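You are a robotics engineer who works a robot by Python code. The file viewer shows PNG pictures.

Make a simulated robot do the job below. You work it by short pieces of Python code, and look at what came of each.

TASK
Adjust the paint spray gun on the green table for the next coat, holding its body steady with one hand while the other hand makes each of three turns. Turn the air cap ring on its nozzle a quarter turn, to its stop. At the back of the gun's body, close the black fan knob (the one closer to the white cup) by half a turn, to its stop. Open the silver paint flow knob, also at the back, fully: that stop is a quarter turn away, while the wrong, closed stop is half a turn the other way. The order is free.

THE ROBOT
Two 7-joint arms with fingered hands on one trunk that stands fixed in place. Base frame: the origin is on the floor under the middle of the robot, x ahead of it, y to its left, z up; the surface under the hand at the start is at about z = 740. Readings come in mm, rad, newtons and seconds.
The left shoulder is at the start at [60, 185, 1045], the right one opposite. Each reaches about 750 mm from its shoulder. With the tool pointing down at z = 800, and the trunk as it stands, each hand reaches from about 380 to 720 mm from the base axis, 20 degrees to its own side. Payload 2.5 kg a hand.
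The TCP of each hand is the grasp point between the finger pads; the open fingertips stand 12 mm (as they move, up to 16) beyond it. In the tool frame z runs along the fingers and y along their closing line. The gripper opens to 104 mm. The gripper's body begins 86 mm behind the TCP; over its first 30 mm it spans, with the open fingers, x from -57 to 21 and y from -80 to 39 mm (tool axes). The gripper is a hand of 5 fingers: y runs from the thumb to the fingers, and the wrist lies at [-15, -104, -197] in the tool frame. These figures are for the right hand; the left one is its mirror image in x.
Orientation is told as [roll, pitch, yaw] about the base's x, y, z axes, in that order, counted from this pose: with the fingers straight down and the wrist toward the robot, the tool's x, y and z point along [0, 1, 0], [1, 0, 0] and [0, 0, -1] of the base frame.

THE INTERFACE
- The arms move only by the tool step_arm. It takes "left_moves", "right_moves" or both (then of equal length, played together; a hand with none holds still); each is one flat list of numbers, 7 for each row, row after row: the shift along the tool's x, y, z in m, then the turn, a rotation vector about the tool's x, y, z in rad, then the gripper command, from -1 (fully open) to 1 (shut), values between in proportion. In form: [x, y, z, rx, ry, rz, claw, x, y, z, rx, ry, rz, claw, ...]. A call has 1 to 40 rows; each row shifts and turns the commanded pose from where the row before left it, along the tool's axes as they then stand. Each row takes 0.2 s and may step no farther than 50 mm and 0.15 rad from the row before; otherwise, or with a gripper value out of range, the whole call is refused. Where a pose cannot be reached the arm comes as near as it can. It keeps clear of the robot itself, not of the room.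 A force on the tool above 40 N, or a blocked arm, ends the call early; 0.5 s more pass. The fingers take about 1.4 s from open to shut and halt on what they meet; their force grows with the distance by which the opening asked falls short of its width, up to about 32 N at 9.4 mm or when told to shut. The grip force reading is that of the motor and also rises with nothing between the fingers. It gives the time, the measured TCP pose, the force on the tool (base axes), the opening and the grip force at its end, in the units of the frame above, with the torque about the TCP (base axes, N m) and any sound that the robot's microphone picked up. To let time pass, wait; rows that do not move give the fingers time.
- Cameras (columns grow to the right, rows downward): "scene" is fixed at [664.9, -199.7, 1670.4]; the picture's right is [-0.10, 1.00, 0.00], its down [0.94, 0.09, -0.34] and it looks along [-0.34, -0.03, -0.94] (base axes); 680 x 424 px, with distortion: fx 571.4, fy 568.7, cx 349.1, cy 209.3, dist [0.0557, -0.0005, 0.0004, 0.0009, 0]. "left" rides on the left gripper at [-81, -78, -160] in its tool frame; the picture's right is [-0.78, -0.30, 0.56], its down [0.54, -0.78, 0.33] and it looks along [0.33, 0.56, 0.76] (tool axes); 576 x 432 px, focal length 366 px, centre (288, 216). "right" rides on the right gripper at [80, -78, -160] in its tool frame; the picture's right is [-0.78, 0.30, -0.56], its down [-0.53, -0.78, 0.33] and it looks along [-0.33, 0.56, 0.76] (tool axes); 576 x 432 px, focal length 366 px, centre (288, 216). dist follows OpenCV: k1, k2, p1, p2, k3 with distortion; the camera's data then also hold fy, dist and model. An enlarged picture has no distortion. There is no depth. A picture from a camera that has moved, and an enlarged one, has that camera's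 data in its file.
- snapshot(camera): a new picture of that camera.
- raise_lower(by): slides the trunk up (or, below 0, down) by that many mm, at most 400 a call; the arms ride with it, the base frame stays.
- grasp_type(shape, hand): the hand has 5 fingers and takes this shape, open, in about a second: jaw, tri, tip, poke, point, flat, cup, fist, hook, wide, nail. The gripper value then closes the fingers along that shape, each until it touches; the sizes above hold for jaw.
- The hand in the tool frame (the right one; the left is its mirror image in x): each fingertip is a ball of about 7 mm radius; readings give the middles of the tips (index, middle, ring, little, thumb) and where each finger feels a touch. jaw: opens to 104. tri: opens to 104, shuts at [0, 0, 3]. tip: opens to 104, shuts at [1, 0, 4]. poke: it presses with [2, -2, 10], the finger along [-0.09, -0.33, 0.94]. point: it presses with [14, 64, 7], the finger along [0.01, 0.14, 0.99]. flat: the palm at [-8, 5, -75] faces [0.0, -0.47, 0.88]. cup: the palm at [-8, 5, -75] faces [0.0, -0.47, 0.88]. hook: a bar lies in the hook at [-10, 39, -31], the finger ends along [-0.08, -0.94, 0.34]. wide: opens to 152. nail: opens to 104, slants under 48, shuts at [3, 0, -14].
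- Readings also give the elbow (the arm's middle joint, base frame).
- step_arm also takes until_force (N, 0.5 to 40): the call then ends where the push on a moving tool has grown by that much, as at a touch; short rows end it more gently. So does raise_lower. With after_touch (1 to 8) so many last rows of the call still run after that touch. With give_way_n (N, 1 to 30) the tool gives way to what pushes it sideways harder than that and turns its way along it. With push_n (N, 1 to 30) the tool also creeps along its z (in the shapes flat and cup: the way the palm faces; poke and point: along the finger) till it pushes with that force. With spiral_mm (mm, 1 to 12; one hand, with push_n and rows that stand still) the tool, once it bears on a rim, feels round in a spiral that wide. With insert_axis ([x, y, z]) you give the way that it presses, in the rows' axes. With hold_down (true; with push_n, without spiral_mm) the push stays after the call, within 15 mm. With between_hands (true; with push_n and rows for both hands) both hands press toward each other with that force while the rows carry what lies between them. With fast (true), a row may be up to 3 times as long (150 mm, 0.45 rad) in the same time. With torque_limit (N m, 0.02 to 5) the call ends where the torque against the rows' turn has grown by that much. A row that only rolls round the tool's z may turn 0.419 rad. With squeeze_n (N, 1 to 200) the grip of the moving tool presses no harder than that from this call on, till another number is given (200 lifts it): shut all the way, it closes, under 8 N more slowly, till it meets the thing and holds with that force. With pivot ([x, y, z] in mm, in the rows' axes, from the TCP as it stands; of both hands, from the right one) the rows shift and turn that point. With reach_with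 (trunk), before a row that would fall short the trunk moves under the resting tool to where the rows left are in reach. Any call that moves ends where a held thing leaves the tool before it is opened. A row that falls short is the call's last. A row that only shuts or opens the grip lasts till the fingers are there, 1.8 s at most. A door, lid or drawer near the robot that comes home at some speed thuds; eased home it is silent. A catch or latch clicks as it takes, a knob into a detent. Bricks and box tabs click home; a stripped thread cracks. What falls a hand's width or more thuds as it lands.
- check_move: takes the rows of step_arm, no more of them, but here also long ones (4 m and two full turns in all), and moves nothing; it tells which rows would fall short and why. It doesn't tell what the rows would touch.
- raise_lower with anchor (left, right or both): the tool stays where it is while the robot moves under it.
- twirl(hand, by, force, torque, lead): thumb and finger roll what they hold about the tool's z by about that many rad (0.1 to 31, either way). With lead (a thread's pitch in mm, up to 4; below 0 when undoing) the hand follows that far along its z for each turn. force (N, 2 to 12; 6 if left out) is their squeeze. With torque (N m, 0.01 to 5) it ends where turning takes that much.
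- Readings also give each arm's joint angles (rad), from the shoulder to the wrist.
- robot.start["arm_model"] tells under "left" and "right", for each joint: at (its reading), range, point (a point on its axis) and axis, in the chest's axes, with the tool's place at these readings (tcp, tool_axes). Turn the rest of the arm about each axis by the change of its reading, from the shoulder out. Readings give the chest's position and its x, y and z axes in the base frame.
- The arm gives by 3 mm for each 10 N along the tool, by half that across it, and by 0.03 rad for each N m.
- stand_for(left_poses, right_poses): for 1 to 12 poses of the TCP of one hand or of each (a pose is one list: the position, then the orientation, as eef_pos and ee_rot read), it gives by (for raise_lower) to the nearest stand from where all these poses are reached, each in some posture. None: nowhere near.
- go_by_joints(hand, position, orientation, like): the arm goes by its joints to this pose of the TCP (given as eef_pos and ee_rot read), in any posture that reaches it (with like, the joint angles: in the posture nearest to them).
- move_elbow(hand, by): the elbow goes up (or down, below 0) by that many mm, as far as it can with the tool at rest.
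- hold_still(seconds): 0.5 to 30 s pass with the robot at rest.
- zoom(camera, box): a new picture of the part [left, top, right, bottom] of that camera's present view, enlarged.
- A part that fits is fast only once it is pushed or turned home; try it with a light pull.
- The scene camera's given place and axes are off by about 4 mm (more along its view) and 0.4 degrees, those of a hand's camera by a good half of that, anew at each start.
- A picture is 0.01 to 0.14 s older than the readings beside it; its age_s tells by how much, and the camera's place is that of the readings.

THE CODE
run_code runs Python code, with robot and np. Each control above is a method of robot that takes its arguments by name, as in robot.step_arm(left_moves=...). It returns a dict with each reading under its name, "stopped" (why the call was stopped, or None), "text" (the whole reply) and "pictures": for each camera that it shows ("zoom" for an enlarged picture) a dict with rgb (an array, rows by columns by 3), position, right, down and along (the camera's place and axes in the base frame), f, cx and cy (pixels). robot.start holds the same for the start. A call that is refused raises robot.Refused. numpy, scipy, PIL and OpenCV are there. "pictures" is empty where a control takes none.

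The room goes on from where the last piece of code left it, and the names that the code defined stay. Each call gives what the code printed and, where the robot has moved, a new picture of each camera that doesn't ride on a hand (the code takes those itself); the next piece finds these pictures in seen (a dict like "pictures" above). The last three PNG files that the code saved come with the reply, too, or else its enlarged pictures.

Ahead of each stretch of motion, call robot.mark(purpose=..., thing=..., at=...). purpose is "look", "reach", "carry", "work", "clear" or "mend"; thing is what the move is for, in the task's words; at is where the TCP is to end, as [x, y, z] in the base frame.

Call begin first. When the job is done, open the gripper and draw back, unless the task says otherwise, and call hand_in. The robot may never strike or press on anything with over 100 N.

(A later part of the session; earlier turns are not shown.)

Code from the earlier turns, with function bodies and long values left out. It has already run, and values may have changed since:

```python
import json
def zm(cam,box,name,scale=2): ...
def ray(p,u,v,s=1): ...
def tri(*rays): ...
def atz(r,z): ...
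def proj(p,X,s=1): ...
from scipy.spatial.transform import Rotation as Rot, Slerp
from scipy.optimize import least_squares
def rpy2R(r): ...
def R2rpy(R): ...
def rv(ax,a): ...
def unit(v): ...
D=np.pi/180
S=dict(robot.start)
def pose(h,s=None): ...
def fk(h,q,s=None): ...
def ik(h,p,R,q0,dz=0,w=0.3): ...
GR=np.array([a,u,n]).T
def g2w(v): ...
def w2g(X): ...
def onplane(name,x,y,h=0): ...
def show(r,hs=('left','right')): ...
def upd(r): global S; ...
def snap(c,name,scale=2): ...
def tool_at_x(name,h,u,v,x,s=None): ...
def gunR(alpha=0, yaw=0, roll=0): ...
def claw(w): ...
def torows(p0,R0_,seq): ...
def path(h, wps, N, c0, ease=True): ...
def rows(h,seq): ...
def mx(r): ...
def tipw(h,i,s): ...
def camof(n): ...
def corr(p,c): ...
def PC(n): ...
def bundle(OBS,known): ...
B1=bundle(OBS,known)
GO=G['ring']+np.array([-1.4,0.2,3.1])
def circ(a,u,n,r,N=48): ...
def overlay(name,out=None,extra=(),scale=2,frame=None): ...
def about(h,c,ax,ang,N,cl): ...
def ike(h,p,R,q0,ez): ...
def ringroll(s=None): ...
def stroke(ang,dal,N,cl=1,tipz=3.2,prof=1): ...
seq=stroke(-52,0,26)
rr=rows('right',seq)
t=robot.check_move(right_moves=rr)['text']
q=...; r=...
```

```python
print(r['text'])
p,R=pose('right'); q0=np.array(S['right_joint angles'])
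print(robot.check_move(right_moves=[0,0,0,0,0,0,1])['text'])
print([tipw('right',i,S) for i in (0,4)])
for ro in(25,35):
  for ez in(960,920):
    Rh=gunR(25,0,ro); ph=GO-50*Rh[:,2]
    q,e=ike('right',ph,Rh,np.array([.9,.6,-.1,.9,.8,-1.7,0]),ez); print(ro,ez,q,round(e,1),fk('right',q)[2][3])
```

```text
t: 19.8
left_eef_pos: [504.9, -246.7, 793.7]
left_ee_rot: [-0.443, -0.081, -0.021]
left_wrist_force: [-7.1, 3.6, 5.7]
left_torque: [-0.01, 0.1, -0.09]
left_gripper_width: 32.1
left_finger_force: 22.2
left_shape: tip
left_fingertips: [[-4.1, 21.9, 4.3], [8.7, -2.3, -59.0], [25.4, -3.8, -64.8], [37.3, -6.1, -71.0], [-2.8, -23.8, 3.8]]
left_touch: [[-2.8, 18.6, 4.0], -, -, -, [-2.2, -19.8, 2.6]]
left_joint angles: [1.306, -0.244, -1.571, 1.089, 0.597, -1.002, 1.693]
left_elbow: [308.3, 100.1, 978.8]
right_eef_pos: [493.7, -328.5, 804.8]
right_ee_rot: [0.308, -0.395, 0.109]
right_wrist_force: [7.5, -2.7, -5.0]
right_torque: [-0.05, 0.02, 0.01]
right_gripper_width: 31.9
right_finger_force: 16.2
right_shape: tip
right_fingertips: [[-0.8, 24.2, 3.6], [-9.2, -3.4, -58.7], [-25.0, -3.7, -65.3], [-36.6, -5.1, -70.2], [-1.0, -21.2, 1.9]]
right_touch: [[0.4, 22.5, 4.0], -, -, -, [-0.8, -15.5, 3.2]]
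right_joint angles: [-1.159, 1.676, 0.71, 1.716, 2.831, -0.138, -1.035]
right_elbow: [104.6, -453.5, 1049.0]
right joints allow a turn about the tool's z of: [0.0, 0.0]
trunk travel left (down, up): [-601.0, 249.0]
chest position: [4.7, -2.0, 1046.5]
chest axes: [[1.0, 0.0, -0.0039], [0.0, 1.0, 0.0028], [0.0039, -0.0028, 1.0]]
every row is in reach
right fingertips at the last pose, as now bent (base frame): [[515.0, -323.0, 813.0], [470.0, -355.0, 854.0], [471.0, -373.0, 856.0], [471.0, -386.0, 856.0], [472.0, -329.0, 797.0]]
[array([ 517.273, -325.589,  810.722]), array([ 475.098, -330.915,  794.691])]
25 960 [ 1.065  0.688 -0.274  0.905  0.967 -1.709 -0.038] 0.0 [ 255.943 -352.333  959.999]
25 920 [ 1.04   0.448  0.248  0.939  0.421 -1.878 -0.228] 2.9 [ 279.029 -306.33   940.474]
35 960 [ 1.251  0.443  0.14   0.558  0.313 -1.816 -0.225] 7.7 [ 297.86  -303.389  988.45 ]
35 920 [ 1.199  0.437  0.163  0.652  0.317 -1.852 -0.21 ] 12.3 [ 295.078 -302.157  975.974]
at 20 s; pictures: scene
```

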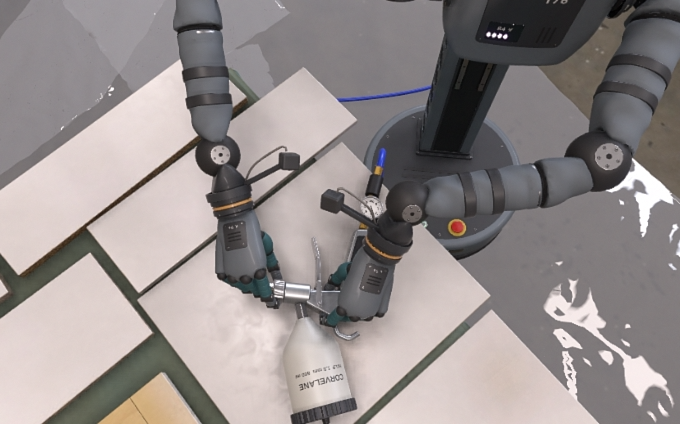

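```python
p,R=pose('right'); q0=np.array(S['right_joint angles'])
for dv,dro in(((0,0,0),0),((-10,-10,0),0),((0,-10,0),6),((0,-20,10),10)):
    p1=p-55*R[:,2]+dv; R1=rv(-GR[:,0],dro*D)@R
    q,e=ik('right',p1,R1,q0); print(dv,dro,p1,q,round(e,1))
    seq=path('right',[(p1,R1,claw(52))],3,claw(52)); t=robot.check_move(right_moves=rows('right',seq))['text']; print(t)
Rh=gunR(20,0,30); ph=GO-50*Rh[:,2]
q2,e=ike('right',ph,Rh,np.array([.9,.6,-.1,.9,.8,-1.7,0]),975); print(ph,q2,e,fk('right',q2)[2][3])
for s in np.linspace(0,1,11):
    a_,b_,pts=fk('right',q+(q2-q)*s); print(a_,R2rpy(b_),pts[3],a_+b_@[80,-78,-160])
```

```text
(0, 0, 0) 0 [ 475.465 -347.268  853.176] [-1.131  1.518  0.918  1.756  2.142 -0.363 -0.396] 0.0
every row is in reach
right fingertips at the last pose, as now bent (base frame): [[496.0, -342.0, 861.0], [452.0, -374.0, 903.0], [453.0, -392.0, 904.0], [453.0, -405.0, 905.0], [454.0, -348.0, 845.0]]
(-10, -10, 0) 0 [ 465.465 -357.268  853.176] [-1.142  1.471  0.947  1.755  2.168 -0.403 -0.449] 0.0
every row is in reach
right fingertips at the last pose, as now bent (base frame): [[487.0, -353.0, 861.0], [442.0, -385.0, 903.0], [443.0, -402.0, 904.0], [443.0, -415.0, 904.0], [444.0, -358.0, 845.0]]
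(0, -10, 0) 6 [ 475.465 -357.268  853.176] [-1.021  1.562  0.854  1.69   2.053 -0.497 -0.256] 0.0
every row is in reach
right fingertips at the last pose, as now bent (base frame): [[497.0, -353.0, 859.0], [457.0, -384.0, 905.0], [457.0, -401.0, 906.0], [457.0, -414.0, 907.0], [453.0, -358.0, 847.0]]
(0, -20, 10) 10 [ 475.465 -367.268  863.176] [-0.932  1.596  0.819  1.63   2.035 -0.618 -0.199] 0.0
every row is in reach
right fingertips at the last pose, as now bent (base frame): [[497.0, -363.0, 867.0], [460.0, -393.0, 916.0], [461.0, -411.0, 917.0], [461.0, -424.0, 918.0], [452.0, -368.0, 859.0]]
[ 524.168 -336.406  831.711] [ 1.168  0.608 -0.327  0.788  0.826 -1.754 -0.073] 5.40742253957961e-05 [ 275.935 -333.923  974.999]
[ 475.466 -367.269  863.175] [ 0.311 -0.221  0.093] [  86.664 -454.628 1047.906] [ 358.555 -350.908 1018.579]
[ 461.774 -428.266  863.362] [ 0.266 -0.206 -0.005] [  68.131 -455.297 1030.837] [ 349.709 -392.504 1019.082]
[ 444.57  -473.002  851.211] [ 0.258 -0.171 -0.101] [  58.39  -452.965 1007.139] [ 342.105 -426.016 1010.521]
[ 430.506 -498.514  828.621] [ 0.279 -0.115 -0.177] [  59.264 -447.618  980.153] [ 340.233 -448.964  994.397]
[ 424.678 -504.224  800.721] [ 0.315 -0.04  -0.222] [  71.41  -439.289  953.656] [ 347.598 -459.678  974.39 ]
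[ 429.295 -492.083  774.361] [ 0.355  0.046 -0.228] [  94.234 -428.054  931.461] [ 365.752 -457.499  955.614]
[ 443.448 -466.24   756.2  ] [ 0.389  0.135 -0.195] [ 125.94  -414.033  917.025] [ 393.827 -442.843  943.487]
[ 463.95  -432.272  751.179] [ 0.406  0.221 -0.133] [ 163.696 -397.389  913.072] [ 428.716 -417.145  942.532]
[ 486.692 -396.127  761.896] [ 0.395  0.301 -0.058] [ 203.923 -378.326  921.305] [ 465.82  -382.678  955.467]
[ 507.817 -363.006  788.938] [0.347 0.375 0.008] [ 242.653 -357.081  942.21 ] [ 500.087 -342.268  982.836]
[ 524.168 -336.406  831.711] [0.254 0.442 0.042] [ 275.935 -333.923  974.999] [ 527.028 -298.969 1023.222]
at 20 s; pictures: scene
```

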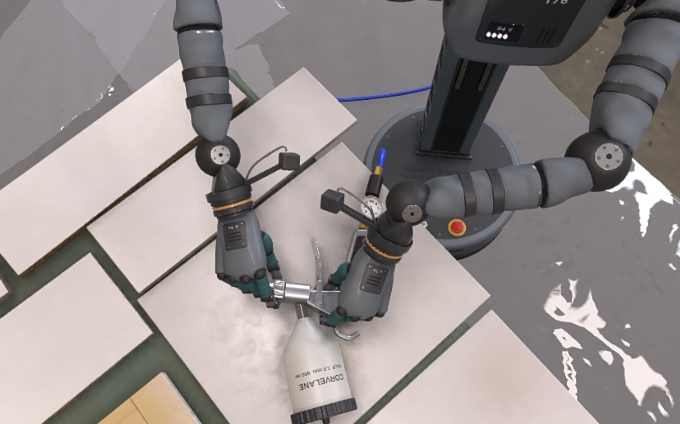

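```python
p,R=pose('right'); p1=p-50*R[:,2]+np.array([-10,-4,0])
q,e=ik('right',p1,R,q0)
for ez in(1030,1000,970,940,910): q,e=ike('right',p1,R,q,ez); print(ez,q,round(e,1),fk('right',q)[2][3])
robot.mark(purpose='mend',thing="air cap ring (grip anew, arm at its joint ends)",at=[float(x) for x in p1])
r=upd(robot.step_arm(right_moves=[0,0,0,0,0,0,claw(54)])); show(r)
seq=path('right',[(p1,R,claw(54))],4,claw(54))
r=upd(robot.step_arm(right_moves=rows('right',seq))); show(r); print(r['right_elbow'])
zm('scene',[240,245,385,335],'s_h7'); overlay('s_h7')
```

```text
1030 [-1.071  1.479  0.86   1.773  2.126 -0.374 -0.406] 0.0 [  59.046 -455.326 1030.001]
1000 [-0.544  1.38   0.443  1.773  1.909 -0.49  -0.275] 0.0 [  54.458 -451.753 1000.001]
970 [-0.349  1.267  0.36   1.773  1.756 -0.614 -0.212] 0.0 [  53.428 -444.739  970.   ]
940 [-0.224  1.148  0.354  1.773  1.634 -0.746 -0.186] 0.0 [  56.205 -434.043  940.   ]
910 [-0.12   1.021  0.38   1.773  1.523 -0.89  -0.184] 0.0 [  63.457 -419.019  910.   ]
t 22.6 stopped None
left pos [505.3, -246.8, 788.6] rot [-0.437, -0.082, -0.019] F [-2.1, -1.3, -2.2] T [0.05, 0.0, -0.09] w 32.1 ff 21.5
   tips [[-3.9, 22.7, 3.9], [8.7, -2.3, -59.0], [25.4, -3.8, -64.8], [37.3, -6.1, -71.0], [-4.2, -23.5, 3.0]] q [1.3, -0.25, -1.578, 1.073, 0.59, -0.995, 1.691]
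right pos [492.1, -328.7, 806.9] rot [0.313, -0.395, 0.12] F [0.0, -0.9, 0.2] T [-0.01, -0.01, -0.01] w 53.9 ff 0.2
   tips [[-1.2, 33.9, 4.0], [-9.3, -2.0, -47.8], [-24.8, -6.7, -55.0], [-35.7, -7.7, -62.2], [0.1, -35.5, 3.5]] q [-1.152, 1.676, 0.709, 1.709, 2.824, -0.157, -1.026]
   left_mean force : [-2.79, -0.48, -1.61]
   left_touch : [[-2.5, 19.6, 4.5], None, None, None, [-3.0, -18.6, 2.7]]
   right_mean force : [0.93, -0.39, -0.73]
   right joints allow a turn about the tool's z of : [0.0, 0.0]
t 24.5 stopped None
left pos [505.5, -246.6, 788.7] rot [-0.437, -0.082, -0.019] F [-1.9, -1.4, -3.0] T [0.02, 0.0, -0.09] w 32.1 ff 22.0
   tips [[-3.9, 22.7, 3.9], [8.7, -2.3, -59.0], [25.4, -3.8, -64.8], [37.3, -6.1, -71.0], [-4.2, -23.5, 3.0]] q [1.3, -0.25, -1.576, 1.072, 0.592, -0.993, 1.691]
right pos [463.8, -346.9, 849.9] rot [0.307, -0.395, 0.103] F [0.5, 0.1, 0.2] T [0.03, 0.0, 0.01] w 53.9 ff 0.2
   tips [[-1.2, 33.9, 4.0], [-9.3, -2.0, -47.8], [-24.8, -6.7, -55.0], [-35.7, -7.7, -62.2], [0.1, -35.5, 3.5]] q [-0.744, 1.403, 0.616, 1.82, 1.897, -0.445, -0.23]
   left_touch : [[-2.8, 18.5, 3.5], None, None, None, [-3.5, -18.9, 2.3]]
   right joints allow a turn about the tool's z of : [0.0, 0.0]
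[47.4, -451.3, 1005.7]
s_h7 (423, 680, 3) 2684.0 511.3 -168.3
at 25 s; pictures: scene, s_h7.png, s_h7_o.png
```

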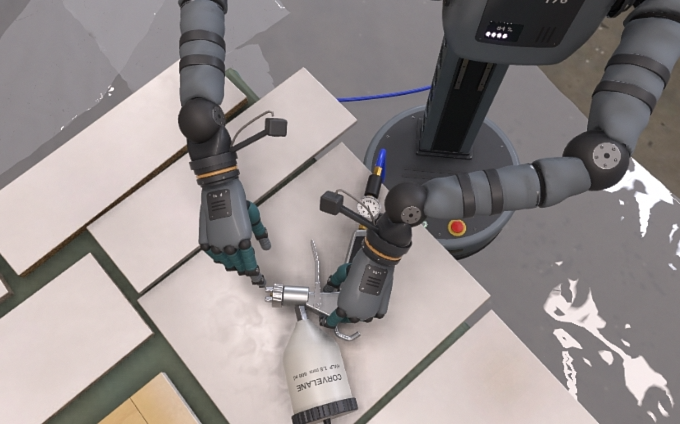

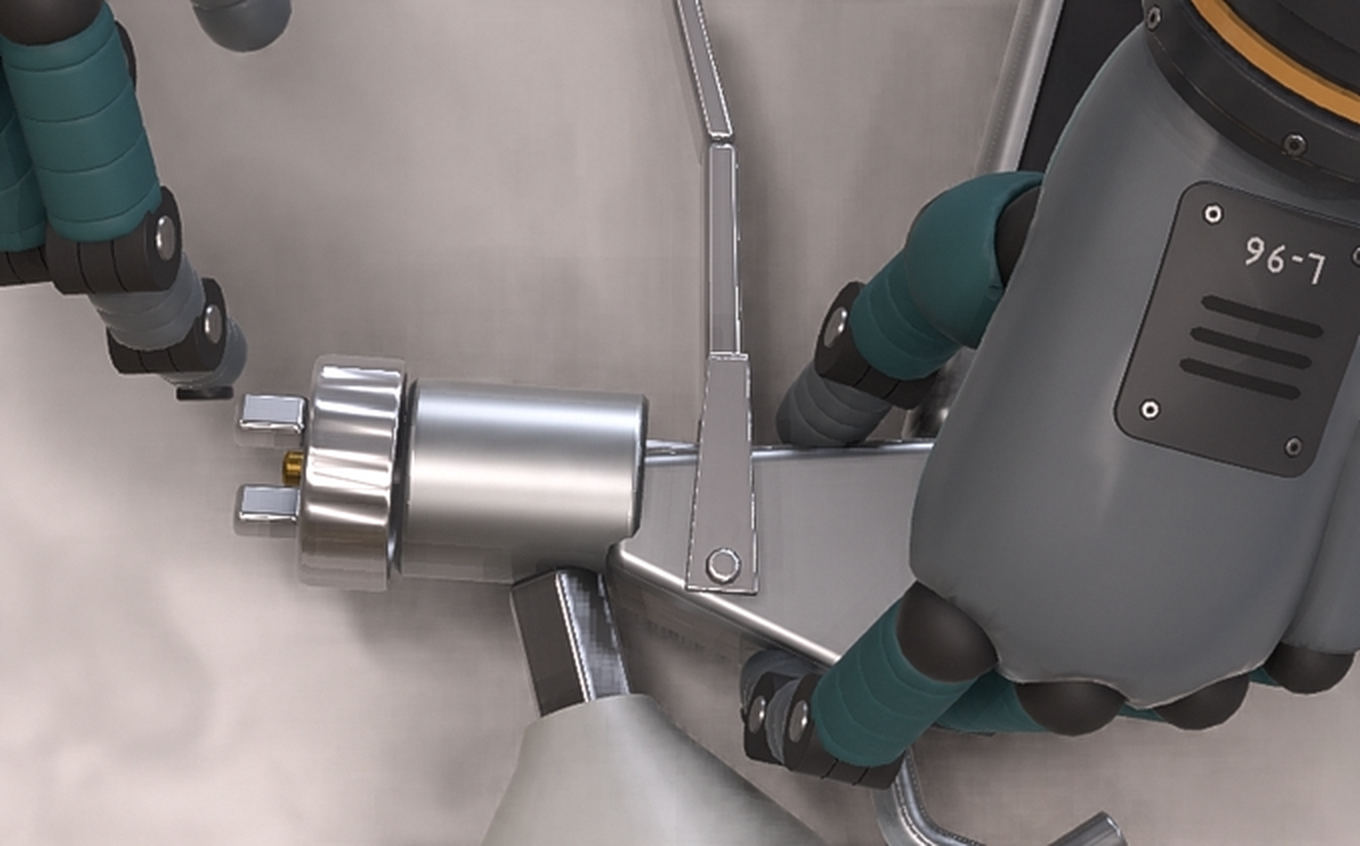

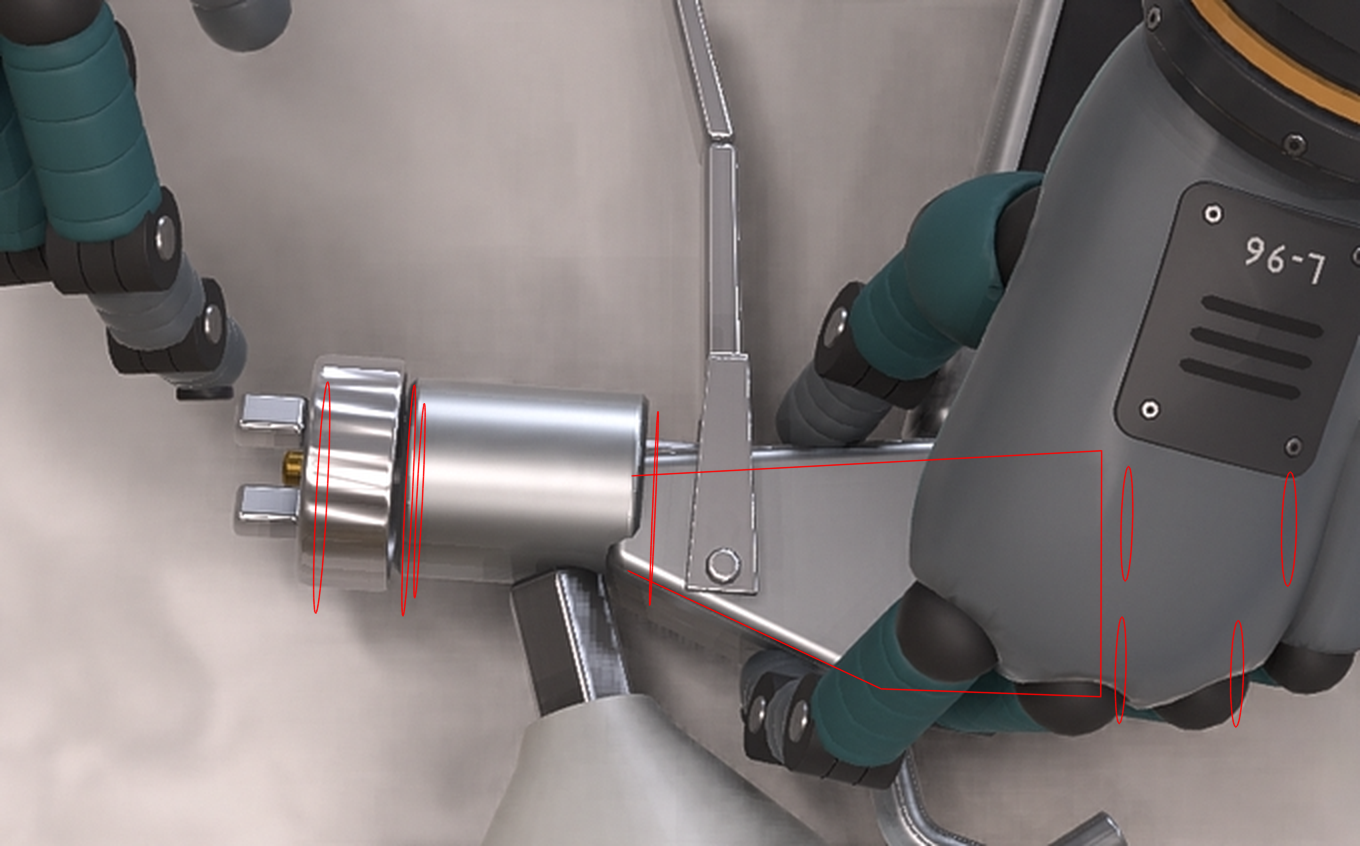

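```python
r=upd(robot.move_elbow(hand='right',by=-90)); show(r,['right']); print(r['right_elbow'])
zm('left',[240,130,576,382],'l7'); zm('right',[0,130,336,382],'r7'); zm('scene',[240,245,385,335],'s7')
```

```text
t 25.8 stopped None
right pos [463.7, -345.8, 849.8] rot [0.309, -0.393, 0.103] F [0.1, 0.2, -0.5] T [0.01, 0.02, -0.01] w 53.9 ff 0.1
   tips [[-1.2, 33.9, 4.0], [-9.3, -2.0, -47.8], [-24.8, -6.7, -55.0], [-35.7, -7.7, -62.2], [0.1, -35.5, 3.5]] q [-0.206, 1.073, 0.403, 1.827, 1.536, -0.822, -0.131]
   left_touch : [[1.8, 19.3, 2.6], None, None, None, [-1.8, -17.8, 2.4]]
[53.9, -426.3, 923.4]
l7 (432, 576, 3) 626.9 82.3 147.4
r7 (432, 576, 3) 626.9 493.7 147.4
s7 (423, 680, 3) 2684.0 511.3 -168.3
at 26 s; pictures: scene, l7.png, r7.png, s7.png
```

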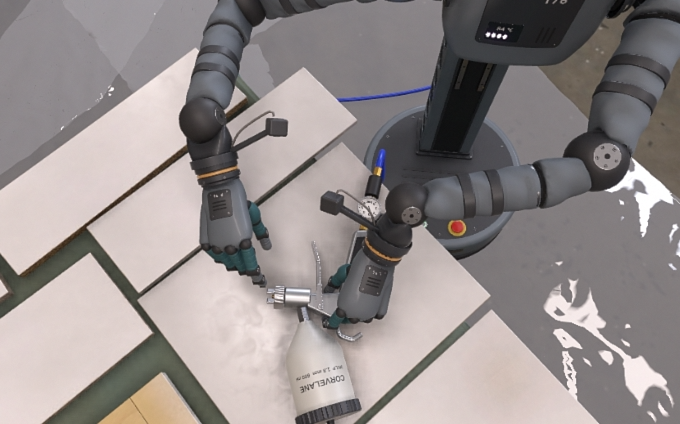

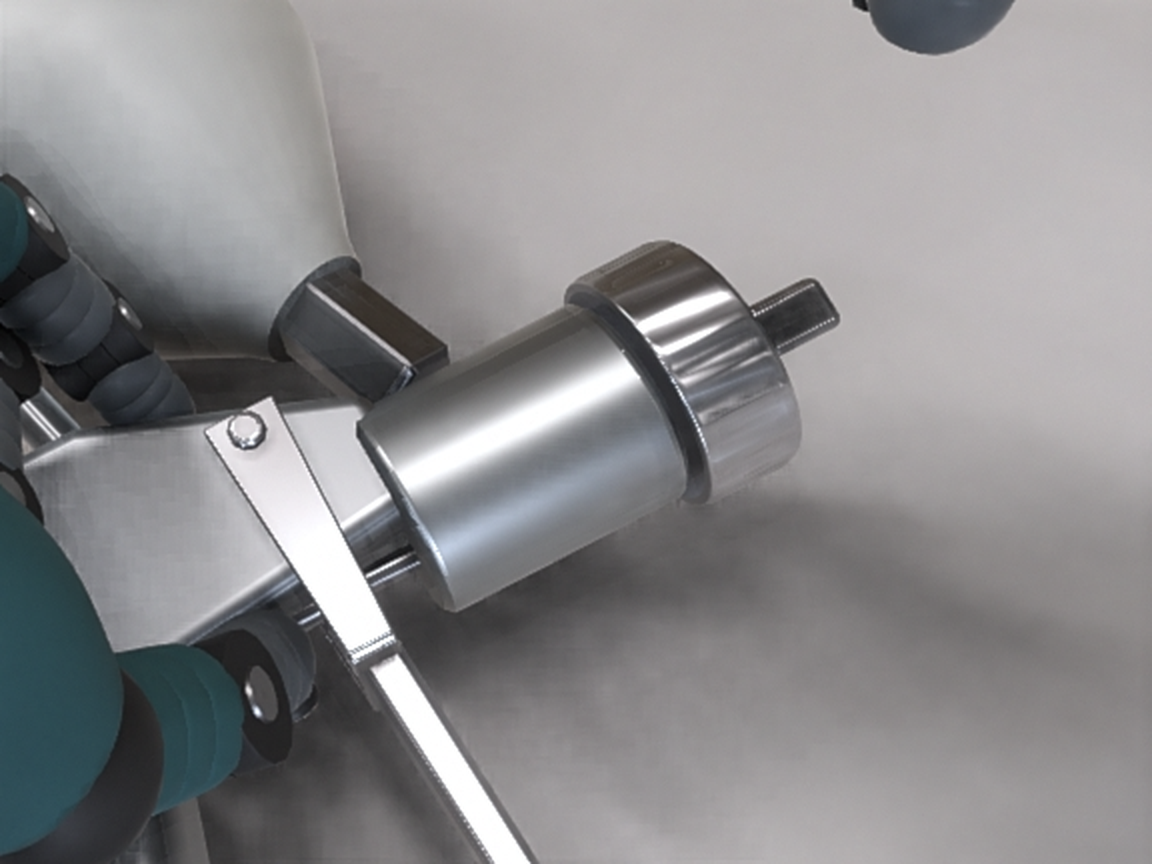

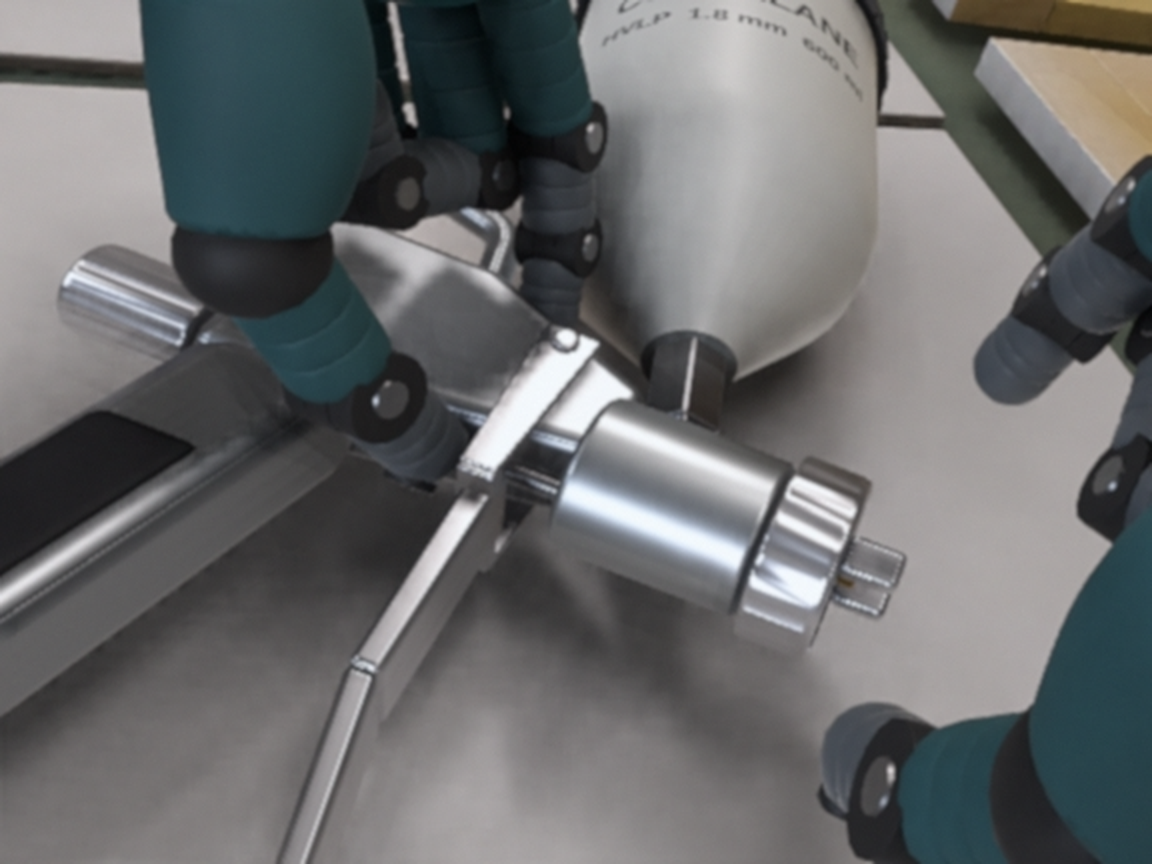

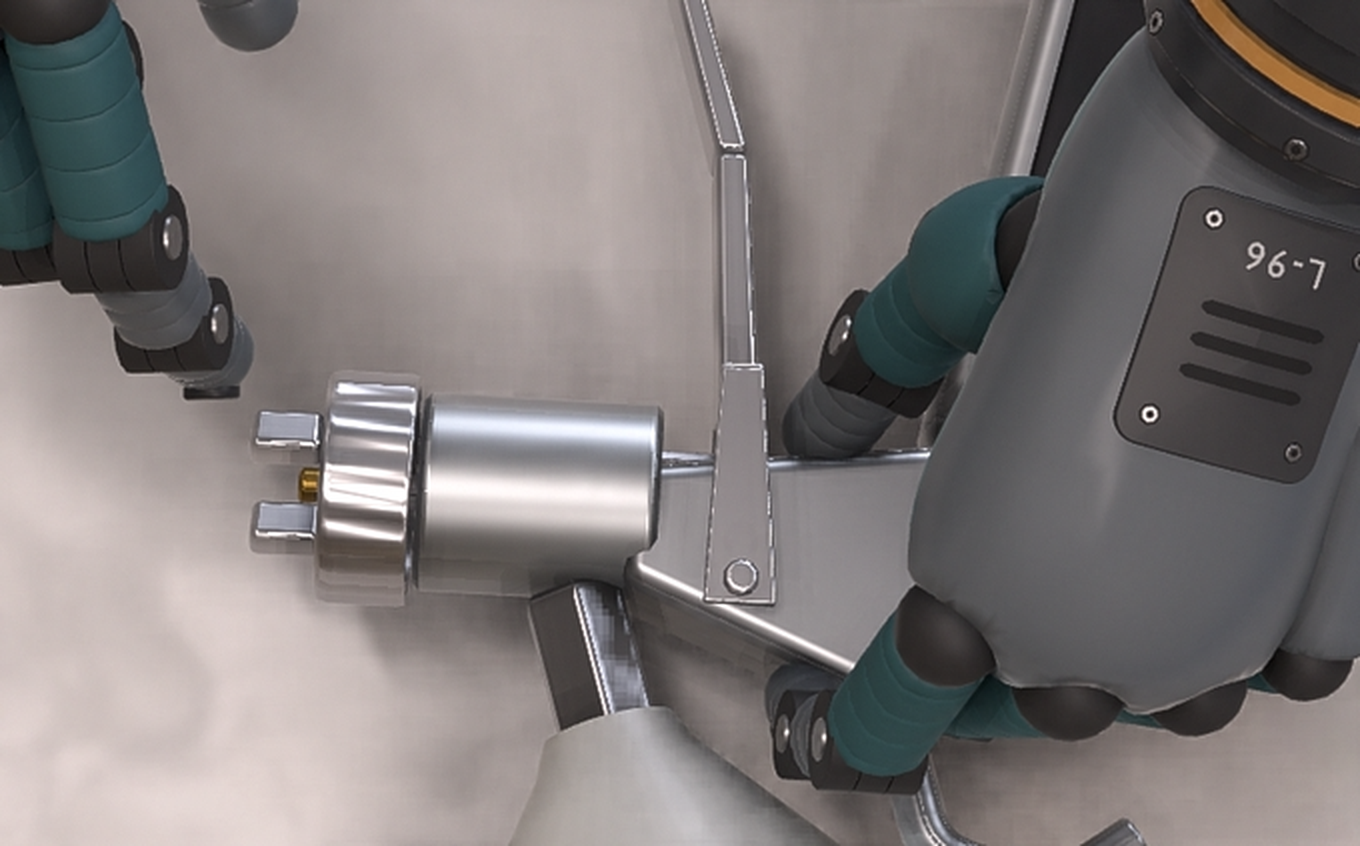

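```python
GO0,GR0=GO.copy(),GR.copy()
GF={k:GR0.T@(B1[k]-GO0) for k in('pivot','yoke1','yoke2','dot','tkink','body_back_top','body_top_kink','hook_end','body_back_bot','trigger_tip')}
print(GF)
def fitgun(obs,prior=1e-2):
    def f(x):
        R=Rot.from_rotvec(x[3:]).as_matrix()@GR; o_=GO+x[:3]; res=[]
        for k,n,u,v in obs:
            X=o_+R@(GF[k] if isinstance(k,str) else np.array(k)); o,d=ray(PC(n),u,v,2); res+=list(np.cross(X-o,d))
        return np.r_[res,prior*x[:3],prior*50*x[3:]]
    r=least_squares(f,np.zeros(6)); e=np.linalg.norm(r.fun[:-6].reshape(-1,3),axis=1)
    print('shift',r.x[:3],'turn deg',r.x[3:]/D,'res',e)
    return GO+r.x[:3],Rot.from_rotvec(r.x[3:]).as_matrix()@GR
GO,GR=fitgun([('pivot','s7',741,576),('pivot','l7',246,430),('pivot','r7',564,339),('yoke1','s7',704,602),('yoke2','s7',775,603),('yoke1','l7',272,397),('yoke2','l7',206,432),
 ('tkink','s7',733,150),('tkink','r7',364,664),('dot','r7',706,20),('body_top_kink','r7',490,275),('body_top_kink','l7',80,434)])
print(GO-GO0)
Rg=gunR(22,0,30); pg=GO-4.5*Rg[:,2]
seq=path('right',[(pg-52*Rg[:,2]+np.array([-22,-3,5]),gunR(24,0,18),claw(54)),(pg-30*Rg[:,2],Rg,claw(54))],9,claw(54)); rr=rows('right',seq); print(mx(rr))
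t=robot.check_move(right_moves=rr)['text']; print(t); print([seq[-1][0]+seq[-1][1]@np.array(S['right_fingertips'][i]) for i in (0,4)])
```

```text
{'pivot': array([-62.373,  16.837,  17.158]), 'yoke1': array([-56.613,  20.563,  15.551]), 'yoke2': array([-67.934,  20.718,  14.956]), 'dot': array([-75.48 , 116.215,  40.67 ]), 'tkink': array([-58.763, -59.472,   8.034]), 'body_back_top': array([-122.188,   32.503,   11.283]), 'body_top_kink': array([-86.764,  32.475,  11.192]), 'hook_end': array([-129.794,   53.469,    0.789]), 'body_back_bot': array([-121.724,   -8.615,   11.26 ]), 'trigger_tip': array([-48.159, -93.506,   5.9  ])}
shift [-1.482 -0.152  1.763] turn deg [-1.295  0.189 -0.189] res [0.197 0.581 0.855 0.579 0.142 0.746 0.566 0.315 0.875 0.576 1.106 1.332]
[-1.482 -0.152  1.763]
(np.float64(0.012809937016558819), np.float64(0.1194874717111193))
every row is in reach
right fingertips at the last pose, as now bent (base frame): [[547.0, -334.0, 801.0], [534.0, -356.0, 861.0], [532.0, -373.0, 865.0], [533.0, -385.0, 869.0], [485.0, -335.0, 832.0]]
[array([ 544.852, -332.796,  801.371]), array([ 482.604, -333.391,  832.081])]
at 26 s; pictures: scene
```

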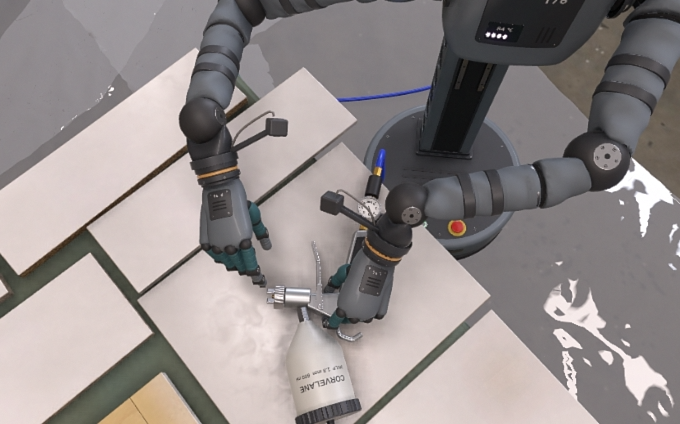

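```python
import re
def cmdoff(h):
    t=robot.check_move(**{h+'_moves':[0,0,0,0,0,0,claw(S[h+'_gripper_width'])]})['text']
    m=re.search(h+r' fingertips at the last pose[^:]*: (\[\[.*?\]\])',t); T=np.array(json.loads(m.group(1)))
    return (T-np.array([tipw(h,i,S) for i in range(5)])).mean(0)
off=cmdoff('right'); print(off)
seq=path('right',[(pg-52*Rg[:,2]+np.array([-22,-3,5]),gunR(24,0,18),claw(54)),(pg-30*Rg[:,2]-off,Rg,claw(54)),(pg-off,Rg,claw(50))],12,claw(54)); rr=rows('right',seq); print(mx(rr))
t=robot.check_move(right_moves=rr)['text']; print(t)
if t.startswith('every row'):
    robot.mark(purpose='reach',thing="air cap ring",at=[float(x) for x in pg])
    r=upd(robot.step_arm(right_moves=rr)); show(r); print(ringroll(),r['right_elbow'],[w2g(tipw('right',i,S)) for i in(0,4)],w2g(pose('right')[0]+3.5*pose('right')[1][:,2]),cmdoff('right'))
    zm('left',[240,130,576,382],'l8'); overlay('l8'); zm('right',[100,130,436,382],'r8'); overlay('r8')
```

```text
[ 1.022 -1.481 -0.558]
(np.float64(0.017849264271763452), np.float64(0.09882173091472611))
every row is in reach
right fingertips at the last pose, as now bent (base frame): [[533.0, -325.0, 776.0], [520.0, -347.0, 835.0], [518.0, -364.0, 839.0], [520.0, -376.0, 843.0], [471.0, -326.0, 806.0]]
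t 28.6 stopped None
left pos [506.5, -245.8, 789.5] rot [-0.44, -0.084, -0.018] F [0.7, -1.7, -1.1] T [0.03, -0.03, -0.08] w 30.6 ff 21.5
   tips [[-1.0, 22.9, 4.4], [8.7, -2.3, -59.0], [25.4, -3.8, -64.8], [37.3, -6.1, -71.0], [-2.5, -22.3, 3.3]] q [1.302, -0.25, -1.576, 1.077, 0.59, -0.998, 1.693]
right pos [504.5, -324.3, 794.7] rot [0.263, 0.443, 0.03] F [0.6, 0.2, -0.8] T [0.02, -0.02, 0.04] w 49.4 ff 0.1
   tips [[-0.7, 31.7, 4.2], [-9.3, -2.0, -47.8], [-24.8, -6.7, -55.0], [-35.7, -7.7, -62.2], [-0.2, -33.1, 3.3]] q [1.035, 0.798, -0.616, 1.054, 1.178, -1.604, 0.136]
   left_touch : [[1.3, 20.0, 2.9], None, None, None, [-1.3, -18.4, 2.6]]
   right joints allow a turn about the tool's z of : [1.396, -0.524]
29.785096245449576 [237.9, -371.4, 958.5] [array([ -0.771,  28.882, -14.623]), array([ -0.789, -26.85 ,  18.453])] [-1.105  1.822  1.915] [-0.998 -1.514 -0.585]
l8 (432, 576, 3) 626.9 82.3 147.4
r8 (432, 576, 3) 626.9 322.3 147.4
at 29 s; pictures: scene, l8_o.png, r8.png, r8_o.png
```

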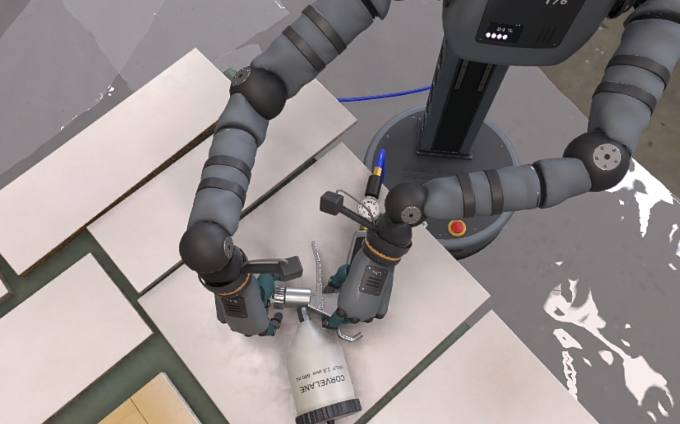

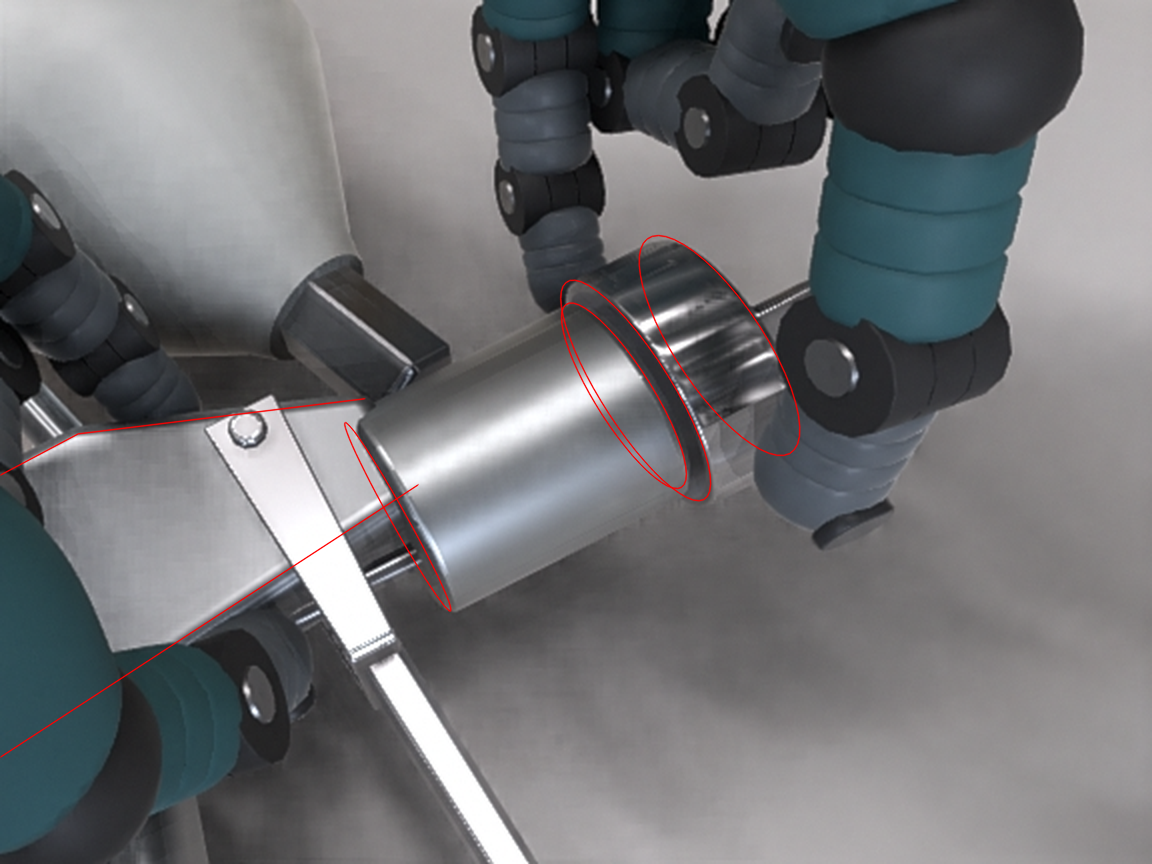

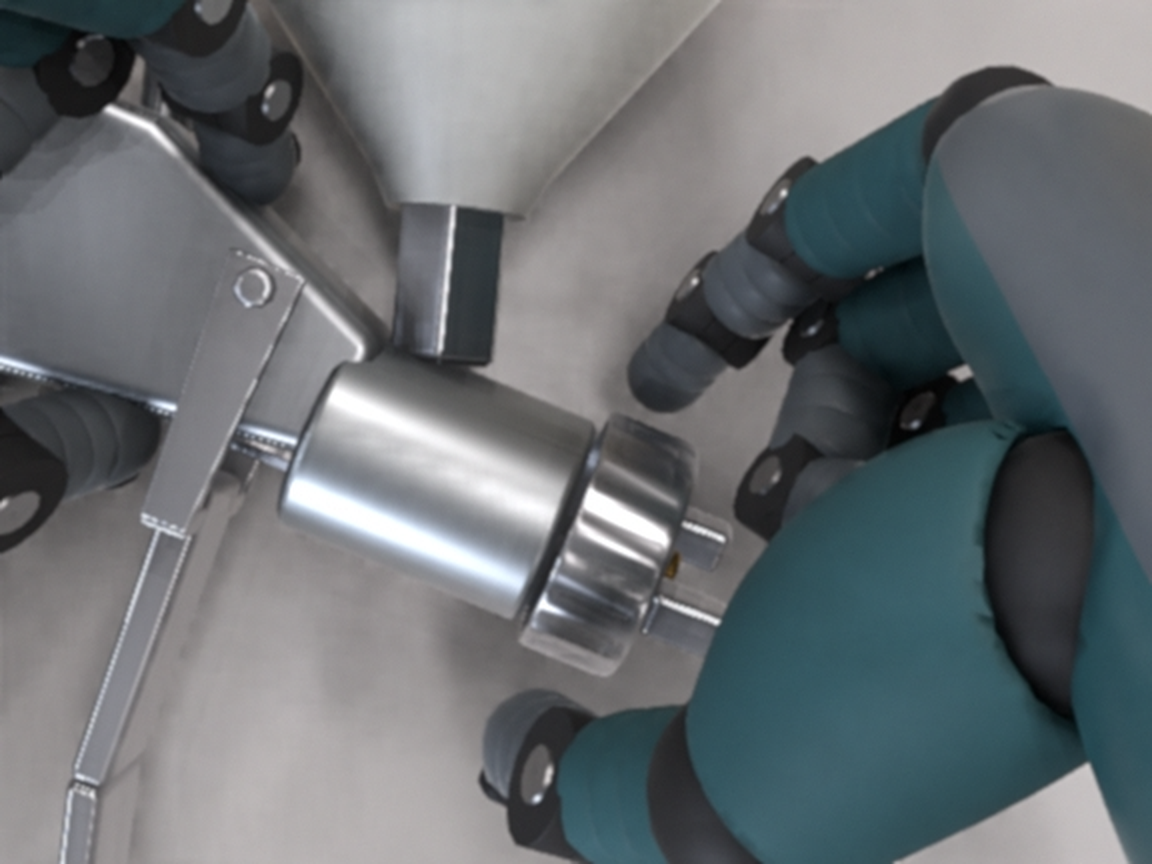

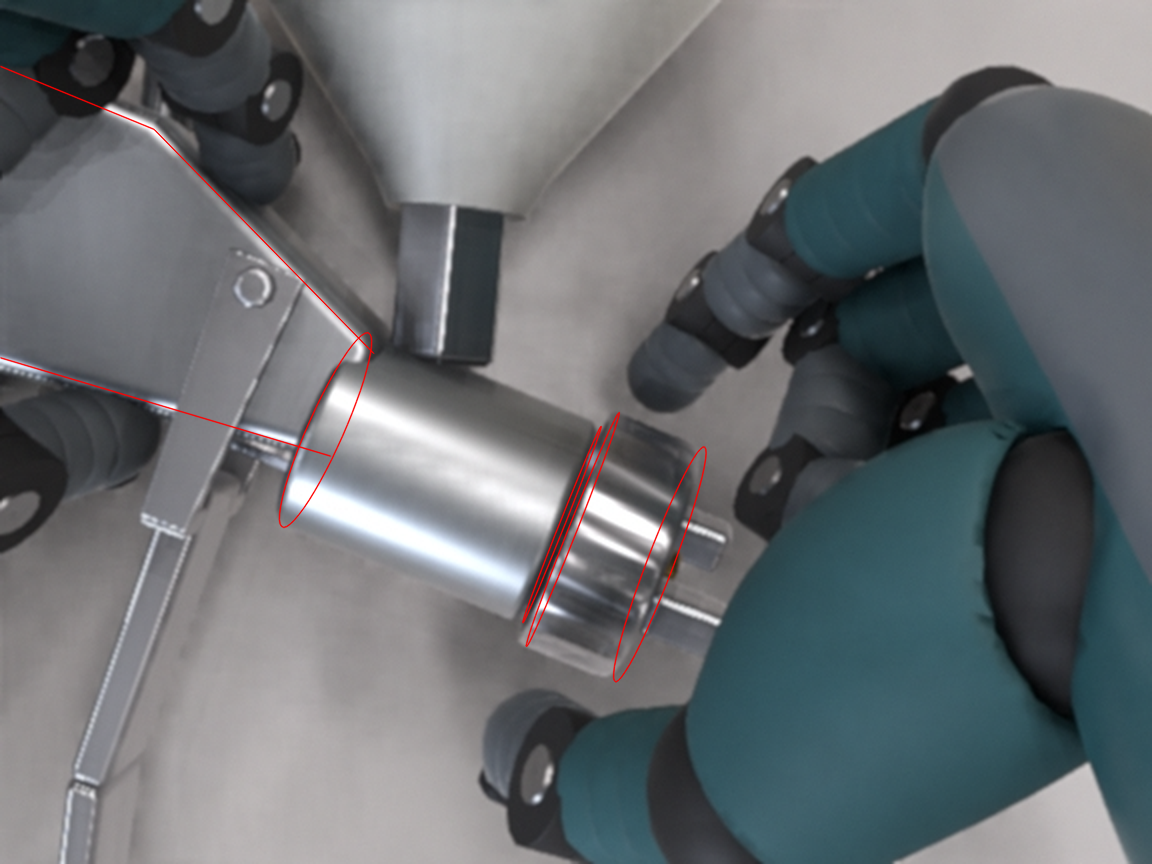

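```python
r=upd(robot.step_arm(right_moves=[0,0,0.0012,0,0,0,1],squeeze_n=16)); show(r,['right']); print([w2g(tipw('right',i,S)) for i in(0,4)])
seq=stroke(-80,4,12,prof=3); t=robot.check_move(right_moves=rows('right',seq))['text']; print(t); print([seq[-1][0]+seq[-1][1]@np.array(S['right_fingertips'][i]) for i in (0,4)])
seq=stroke(-50,4,9,prof=2); rr=rows('right',seq); t=robot.check_move(right_moves=rr)['text']; print(t)
if t.startswith('every row'):
    robot.mark(purpose='work',thing="air cap ring",at=[float(x) for x in seq[-1][0]])
    r=upd(robot.step_arm(right_moves=rr,torque_limit=0.25)); show(r); print(ringroll(),r['right_elbow'],w2g(pose('right')[0]+3.5*pose('right')[1][:,2]))
    zm('left',[240,130,576,382],'l9'); zm('scene',[240,245,385,335],'s9')
```

```text
t 29.3 stopped None
right pos [503.8, -323.8, 794.4] rot [0.263, 0.441, 0.03] F [0.7, -0.8, -0.4] T [-0.01, 0.01, -0.01] w 34.1 ff 0.0
   tips [[0.6, 24.7, 4.4], [-9.3, -2.0, -47.8], [-24.8, -6.7, -55.0], [-35.7, -7.7, -62.2], [0.1, -25.7, 3.0]] q [1.031, 0.798, -0.616, 1.052, 1.178, -1.602, 0.134]
   left_touch : [[1.2, 20.5, 2.6], None, None, None, [-0.9, -17.7, 2.5]]
   right_touch : [[-1.1, 20.3, 5.5], None, None, None, [-0.2, -17.8, 5.2]]
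   right joints allow a turn about the tool's z of : [1.396, -0.524]
[array([ -2.617,  22.312, -11.035]), array([ -1.557, -20.928,  14.88 ])]
every row is in reach
right fingertips at the last pose, as now bent (base frame): [[514.0, -322.0, 809.0], [465.0, -356.0, 815.0], [465.0, -374.0, 813.0], [464.0, -387.0, 814.0], [485.0, -329.0, 769.0]]
[array([ 514.178, -318.902,  810.456]), array([ 484.657, -326.788,  770.348])]
every row is in reach
right fingertips at the last pose, as now bent (base frame): [[523.0, -322.0, 800.0], [482.0, -353.0, 830.0], [480.0, -371.0, 830.0], [479.0, -384.0, 832.0], [477.0, -328.0, 780.0]]
t 31.5 stopped None
left pos [505.5, -245.9, 789.8] rot [-0.44, -0.082, -0.016] F [0.0, -3.2, -0.4] T [-0.01, 0.01, -0.04] w 30.6 ff 22.3
   tips [[0.4, 22.8, 3.9], [8.7, -2.3, -59.0], [25.4, -3.8, -64.8], [37.3, -6.1, -71.0], [-1.3, -23.0, 2.0]] q [1.302, -0.25, -1.574, 1.075, 0.592, -0.998, 1.693]
right pos [499.3, -325.3, 794.0] rot [0.336, -0.428, 0.131] F [1.9, -0.6, 0.3] T [0.03, 0.03, -0.04] w 30.4 ff 15.7
   tips [[0.0, 23.2, 3.8], [-8.1, -1.8, -59.3], [-25.0, -5.2, -66.2], [-36.3, -5.3, -71.4], [0.9, -23.5, 3.5]] q [0.01, 1.047, 0.021, 1.646, 1.637, -0.628, -0.328]
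   left_touch : [[0.8, 18.5, 3.0], None, None, None, [-1.4, -17.9, 1.2]]
   right_touch : [[0.0, 19.2, 4.3], None, None, None, [0.2, -17.0, 4.4]]
   right joints allow a turn about the tool's z of : [0.0, -1.571]
-20.432616740445667 [80.8, -421.6, 911.4] [-0.837 -0.773  1.42 ]
l9 (432, 576, 3) 626.9 82.3 147.4
s9 (423, 680, 3) 2684.0 511.3 -168.3
at 31 s; pictures: scene, l9.png, s9.png
```

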